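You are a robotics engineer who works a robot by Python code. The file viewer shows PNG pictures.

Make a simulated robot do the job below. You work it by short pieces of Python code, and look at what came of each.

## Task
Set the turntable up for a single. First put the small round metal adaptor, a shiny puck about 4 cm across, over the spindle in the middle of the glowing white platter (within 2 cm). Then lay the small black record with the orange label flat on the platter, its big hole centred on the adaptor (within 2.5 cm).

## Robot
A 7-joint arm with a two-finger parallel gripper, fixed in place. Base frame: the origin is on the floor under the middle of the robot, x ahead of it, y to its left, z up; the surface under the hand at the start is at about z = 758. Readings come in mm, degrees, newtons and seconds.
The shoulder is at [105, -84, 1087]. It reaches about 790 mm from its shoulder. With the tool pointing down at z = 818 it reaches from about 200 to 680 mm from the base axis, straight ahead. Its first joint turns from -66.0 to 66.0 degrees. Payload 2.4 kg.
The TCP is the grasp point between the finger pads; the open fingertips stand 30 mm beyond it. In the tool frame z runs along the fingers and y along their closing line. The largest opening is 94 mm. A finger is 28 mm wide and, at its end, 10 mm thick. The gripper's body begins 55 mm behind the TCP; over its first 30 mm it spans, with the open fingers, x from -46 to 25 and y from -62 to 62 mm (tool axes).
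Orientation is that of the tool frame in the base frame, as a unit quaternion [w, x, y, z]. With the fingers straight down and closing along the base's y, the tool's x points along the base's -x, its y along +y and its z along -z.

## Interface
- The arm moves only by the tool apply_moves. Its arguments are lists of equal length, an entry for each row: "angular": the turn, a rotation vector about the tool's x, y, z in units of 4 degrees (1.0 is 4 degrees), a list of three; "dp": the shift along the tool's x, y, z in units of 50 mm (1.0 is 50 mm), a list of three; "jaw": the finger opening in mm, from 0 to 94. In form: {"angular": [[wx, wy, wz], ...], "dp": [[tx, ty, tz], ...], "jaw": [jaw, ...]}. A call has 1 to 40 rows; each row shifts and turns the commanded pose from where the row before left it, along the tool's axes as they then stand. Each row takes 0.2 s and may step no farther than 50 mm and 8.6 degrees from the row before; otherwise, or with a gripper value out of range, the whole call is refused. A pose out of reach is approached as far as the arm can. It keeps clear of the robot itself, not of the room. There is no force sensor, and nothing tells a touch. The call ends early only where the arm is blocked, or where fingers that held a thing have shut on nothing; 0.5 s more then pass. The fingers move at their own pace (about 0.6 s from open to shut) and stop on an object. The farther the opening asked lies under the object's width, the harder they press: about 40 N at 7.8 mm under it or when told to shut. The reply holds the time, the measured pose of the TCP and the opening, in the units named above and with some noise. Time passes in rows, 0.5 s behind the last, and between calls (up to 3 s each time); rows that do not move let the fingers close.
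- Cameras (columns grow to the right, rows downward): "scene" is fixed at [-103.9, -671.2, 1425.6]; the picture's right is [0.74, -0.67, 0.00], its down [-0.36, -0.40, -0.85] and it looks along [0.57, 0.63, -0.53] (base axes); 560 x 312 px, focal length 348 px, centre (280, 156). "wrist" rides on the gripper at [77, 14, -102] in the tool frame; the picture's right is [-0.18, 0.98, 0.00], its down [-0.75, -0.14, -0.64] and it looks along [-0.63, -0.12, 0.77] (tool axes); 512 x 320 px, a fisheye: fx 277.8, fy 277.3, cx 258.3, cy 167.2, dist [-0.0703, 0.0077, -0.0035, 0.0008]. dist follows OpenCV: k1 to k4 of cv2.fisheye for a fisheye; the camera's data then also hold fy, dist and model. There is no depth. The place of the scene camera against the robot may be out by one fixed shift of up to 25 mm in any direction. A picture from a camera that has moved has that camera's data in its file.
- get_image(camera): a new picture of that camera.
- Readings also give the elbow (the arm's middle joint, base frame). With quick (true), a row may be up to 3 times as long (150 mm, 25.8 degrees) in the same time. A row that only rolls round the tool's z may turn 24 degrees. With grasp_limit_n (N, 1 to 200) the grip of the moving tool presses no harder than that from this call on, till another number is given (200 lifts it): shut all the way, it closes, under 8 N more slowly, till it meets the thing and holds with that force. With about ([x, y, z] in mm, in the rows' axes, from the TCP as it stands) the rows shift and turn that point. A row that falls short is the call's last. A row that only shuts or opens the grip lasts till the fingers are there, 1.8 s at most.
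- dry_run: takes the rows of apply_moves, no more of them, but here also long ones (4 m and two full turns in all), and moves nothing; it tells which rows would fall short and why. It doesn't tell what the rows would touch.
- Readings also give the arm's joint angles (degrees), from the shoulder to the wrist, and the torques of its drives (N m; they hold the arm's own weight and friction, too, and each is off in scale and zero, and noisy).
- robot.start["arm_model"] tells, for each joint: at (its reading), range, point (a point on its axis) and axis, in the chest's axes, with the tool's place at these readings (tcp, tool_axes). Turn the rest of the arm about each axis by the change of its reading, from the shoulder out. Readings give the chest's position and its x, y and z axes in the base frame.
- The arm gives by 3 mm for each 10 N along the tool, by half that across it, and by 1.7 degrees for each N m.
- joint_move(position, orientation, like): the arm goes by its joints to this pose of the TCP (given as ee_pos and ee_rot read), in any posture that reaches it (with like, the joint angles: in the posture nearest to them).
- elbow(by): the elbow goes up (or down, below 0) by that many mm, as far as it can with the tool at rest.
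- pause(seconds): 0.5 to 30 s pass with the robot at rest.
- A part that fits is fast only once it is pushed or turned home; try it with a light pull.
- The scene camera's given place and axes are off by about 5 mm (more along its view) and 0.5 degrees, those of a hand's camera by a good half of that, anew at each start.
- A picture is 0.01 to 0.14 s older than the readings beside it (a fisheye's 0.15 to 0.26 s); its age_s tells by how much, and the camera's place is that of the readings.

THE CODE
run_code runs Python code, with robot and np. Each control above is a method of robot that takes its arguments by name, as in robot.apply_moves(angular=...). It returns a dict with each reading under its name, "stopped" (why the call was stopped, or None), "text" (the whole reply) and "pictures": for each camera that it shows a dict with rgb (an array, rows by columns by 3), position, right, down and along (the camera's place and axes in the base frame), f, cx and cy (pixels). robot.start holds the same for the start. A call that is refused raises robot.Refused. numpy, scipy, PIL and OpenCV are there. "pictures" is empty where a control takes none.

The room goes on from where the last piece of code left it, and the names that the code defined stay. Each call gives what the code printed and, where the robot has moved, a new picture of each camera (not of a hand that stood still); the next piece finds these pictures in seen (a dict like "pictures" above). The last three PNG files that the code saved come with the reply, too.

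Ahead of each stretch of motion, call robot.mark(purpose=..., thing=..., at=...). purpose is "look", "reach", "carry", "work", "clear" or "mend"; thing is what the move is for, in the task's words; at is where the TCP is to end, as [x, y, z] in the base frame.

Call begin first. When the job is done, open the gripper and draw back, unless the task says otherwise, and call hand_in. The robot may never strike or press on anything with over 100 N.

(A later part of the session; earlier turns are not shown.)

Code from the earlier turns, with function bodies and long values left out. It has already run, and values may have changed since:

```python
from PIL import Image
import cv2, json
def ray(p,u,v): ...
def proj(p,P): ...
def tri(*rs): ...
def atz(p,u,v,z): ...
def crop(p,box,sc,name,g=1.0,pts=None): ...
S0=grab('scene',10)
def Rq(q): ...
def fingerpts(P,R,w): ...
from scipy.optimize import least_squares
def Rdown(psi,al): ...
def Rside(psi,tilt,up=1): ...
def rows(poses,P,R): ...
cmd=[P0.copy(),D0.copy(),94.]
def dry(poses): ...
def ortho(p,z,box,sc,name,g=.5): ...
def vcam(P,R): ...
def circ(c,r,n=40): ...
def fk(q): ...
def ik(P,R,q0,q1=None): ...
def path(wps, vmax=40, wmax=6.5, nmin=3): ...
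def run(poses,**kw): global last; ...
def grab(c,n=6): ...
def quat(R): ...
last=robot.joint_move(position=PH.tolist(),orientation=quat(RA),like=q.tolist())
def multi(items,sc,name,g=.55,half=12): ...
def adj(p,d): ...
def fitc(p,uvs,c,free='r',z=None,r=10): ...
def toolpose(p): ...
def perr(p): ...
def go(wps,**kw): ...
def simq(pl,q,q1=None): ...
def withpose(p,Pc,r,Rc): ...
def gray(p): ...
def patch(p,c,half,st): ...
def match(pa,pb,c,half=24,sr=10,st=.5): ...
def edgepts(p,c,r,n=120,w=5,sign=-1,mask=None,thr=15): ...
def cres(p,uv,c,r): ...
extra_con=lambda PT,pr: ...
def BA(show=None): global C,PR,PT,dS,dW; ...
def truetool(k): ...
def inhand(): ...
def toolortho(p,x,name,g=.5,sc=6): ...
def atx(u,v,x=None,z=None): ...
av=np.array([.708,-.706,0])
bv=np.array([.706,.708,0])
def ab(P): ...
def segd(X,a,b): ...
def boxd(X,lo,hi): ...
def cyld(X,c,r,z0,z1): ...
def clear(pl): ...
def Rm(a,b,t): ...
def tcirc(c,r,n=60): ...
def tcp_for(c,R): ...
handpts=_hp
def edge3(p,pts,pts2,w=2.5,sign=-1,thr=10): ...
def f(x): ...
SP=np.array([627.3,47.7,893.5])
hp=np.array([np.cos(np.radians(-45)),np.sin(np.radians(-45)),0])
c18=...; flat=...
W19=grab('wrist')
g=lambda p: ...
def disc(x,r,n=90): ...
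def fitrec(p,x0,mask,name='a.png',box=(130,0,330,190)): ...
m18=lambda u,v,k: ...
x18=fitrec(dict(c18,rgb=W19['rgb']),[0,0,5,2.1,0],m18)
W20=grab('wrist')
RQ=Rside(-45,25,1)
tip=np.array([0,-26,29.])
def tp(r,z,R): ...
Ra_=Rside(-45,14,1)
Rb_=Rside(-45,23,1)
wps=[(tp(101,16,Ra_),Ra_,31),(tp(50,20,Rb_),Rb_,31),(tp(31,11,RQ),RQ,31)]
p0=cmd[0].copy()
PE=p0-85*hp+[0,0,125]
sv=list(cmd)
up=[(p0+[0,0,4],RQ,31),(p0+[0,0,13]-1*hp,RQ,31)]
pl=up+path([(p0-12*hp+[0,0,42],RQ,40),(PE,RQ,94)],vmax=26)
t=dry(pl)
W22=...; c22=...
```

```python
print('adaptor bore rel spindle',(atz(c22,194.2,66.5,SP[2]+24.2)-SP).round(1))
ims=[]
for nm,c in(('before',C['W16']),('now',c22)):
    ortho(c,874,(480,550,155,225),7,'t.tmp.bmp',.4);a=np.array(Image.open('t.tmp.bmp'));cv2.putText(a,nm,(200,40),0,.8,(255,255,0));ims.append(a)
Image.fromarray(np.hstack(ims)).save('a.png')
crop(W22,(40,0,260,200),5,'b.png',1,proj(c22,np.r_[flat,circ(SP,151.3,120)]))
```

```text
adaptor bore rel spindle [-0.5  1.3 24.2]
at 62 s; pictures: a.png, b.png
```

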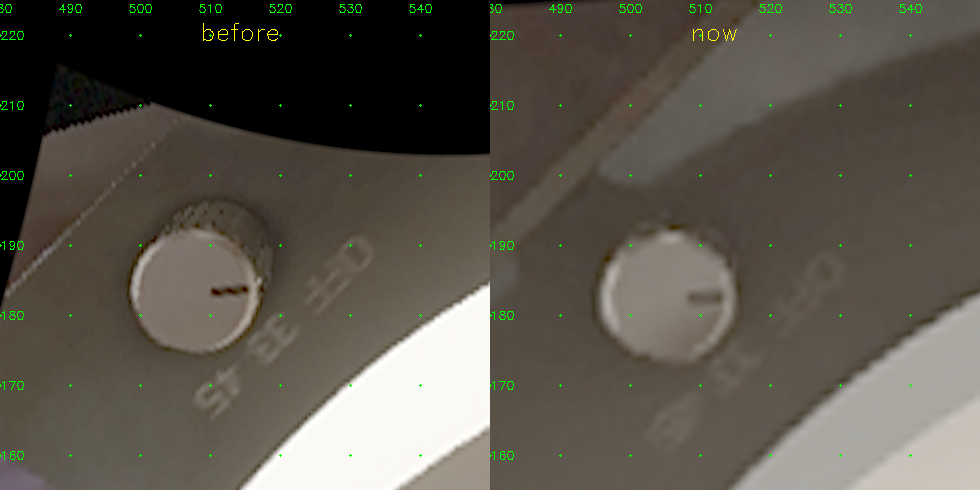

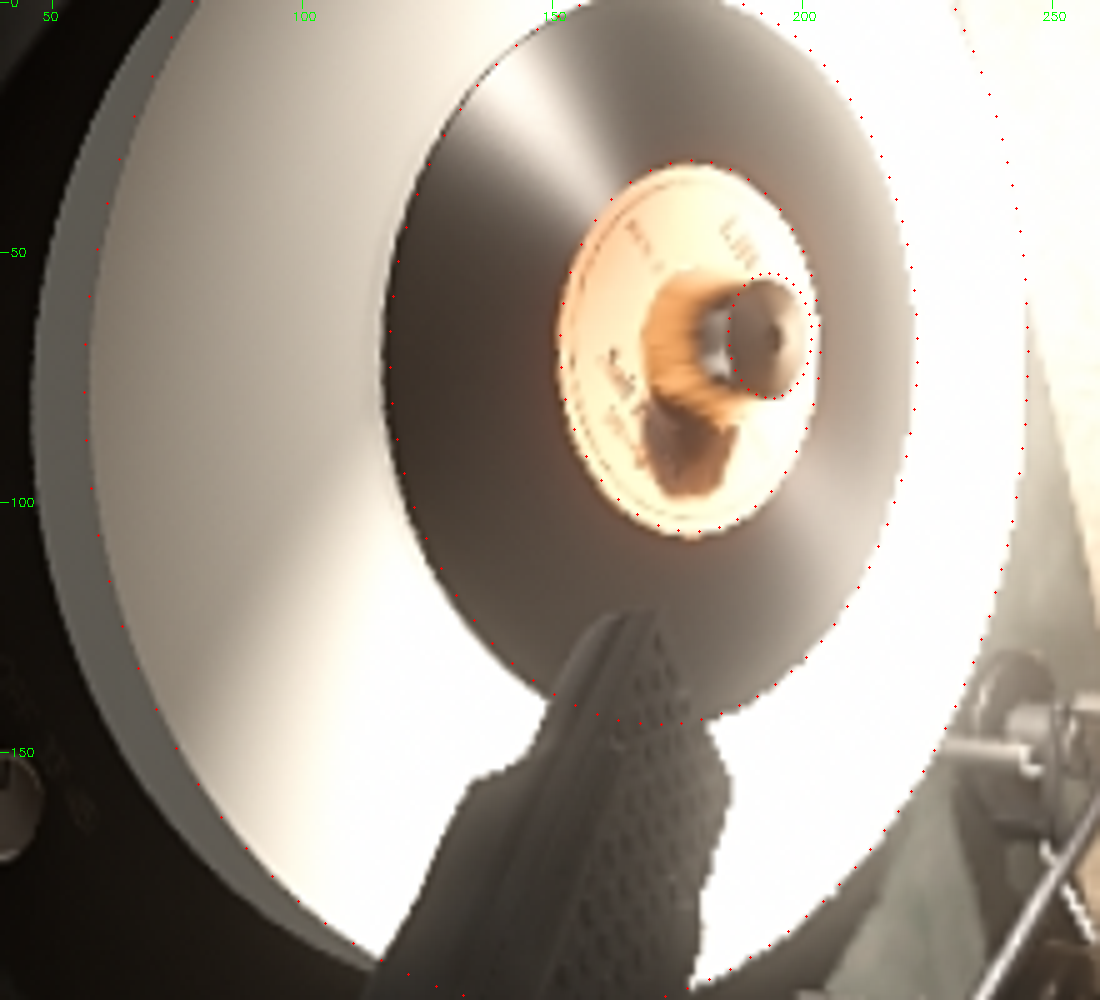

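Request:
hand_in()

```text
Handed in.
```

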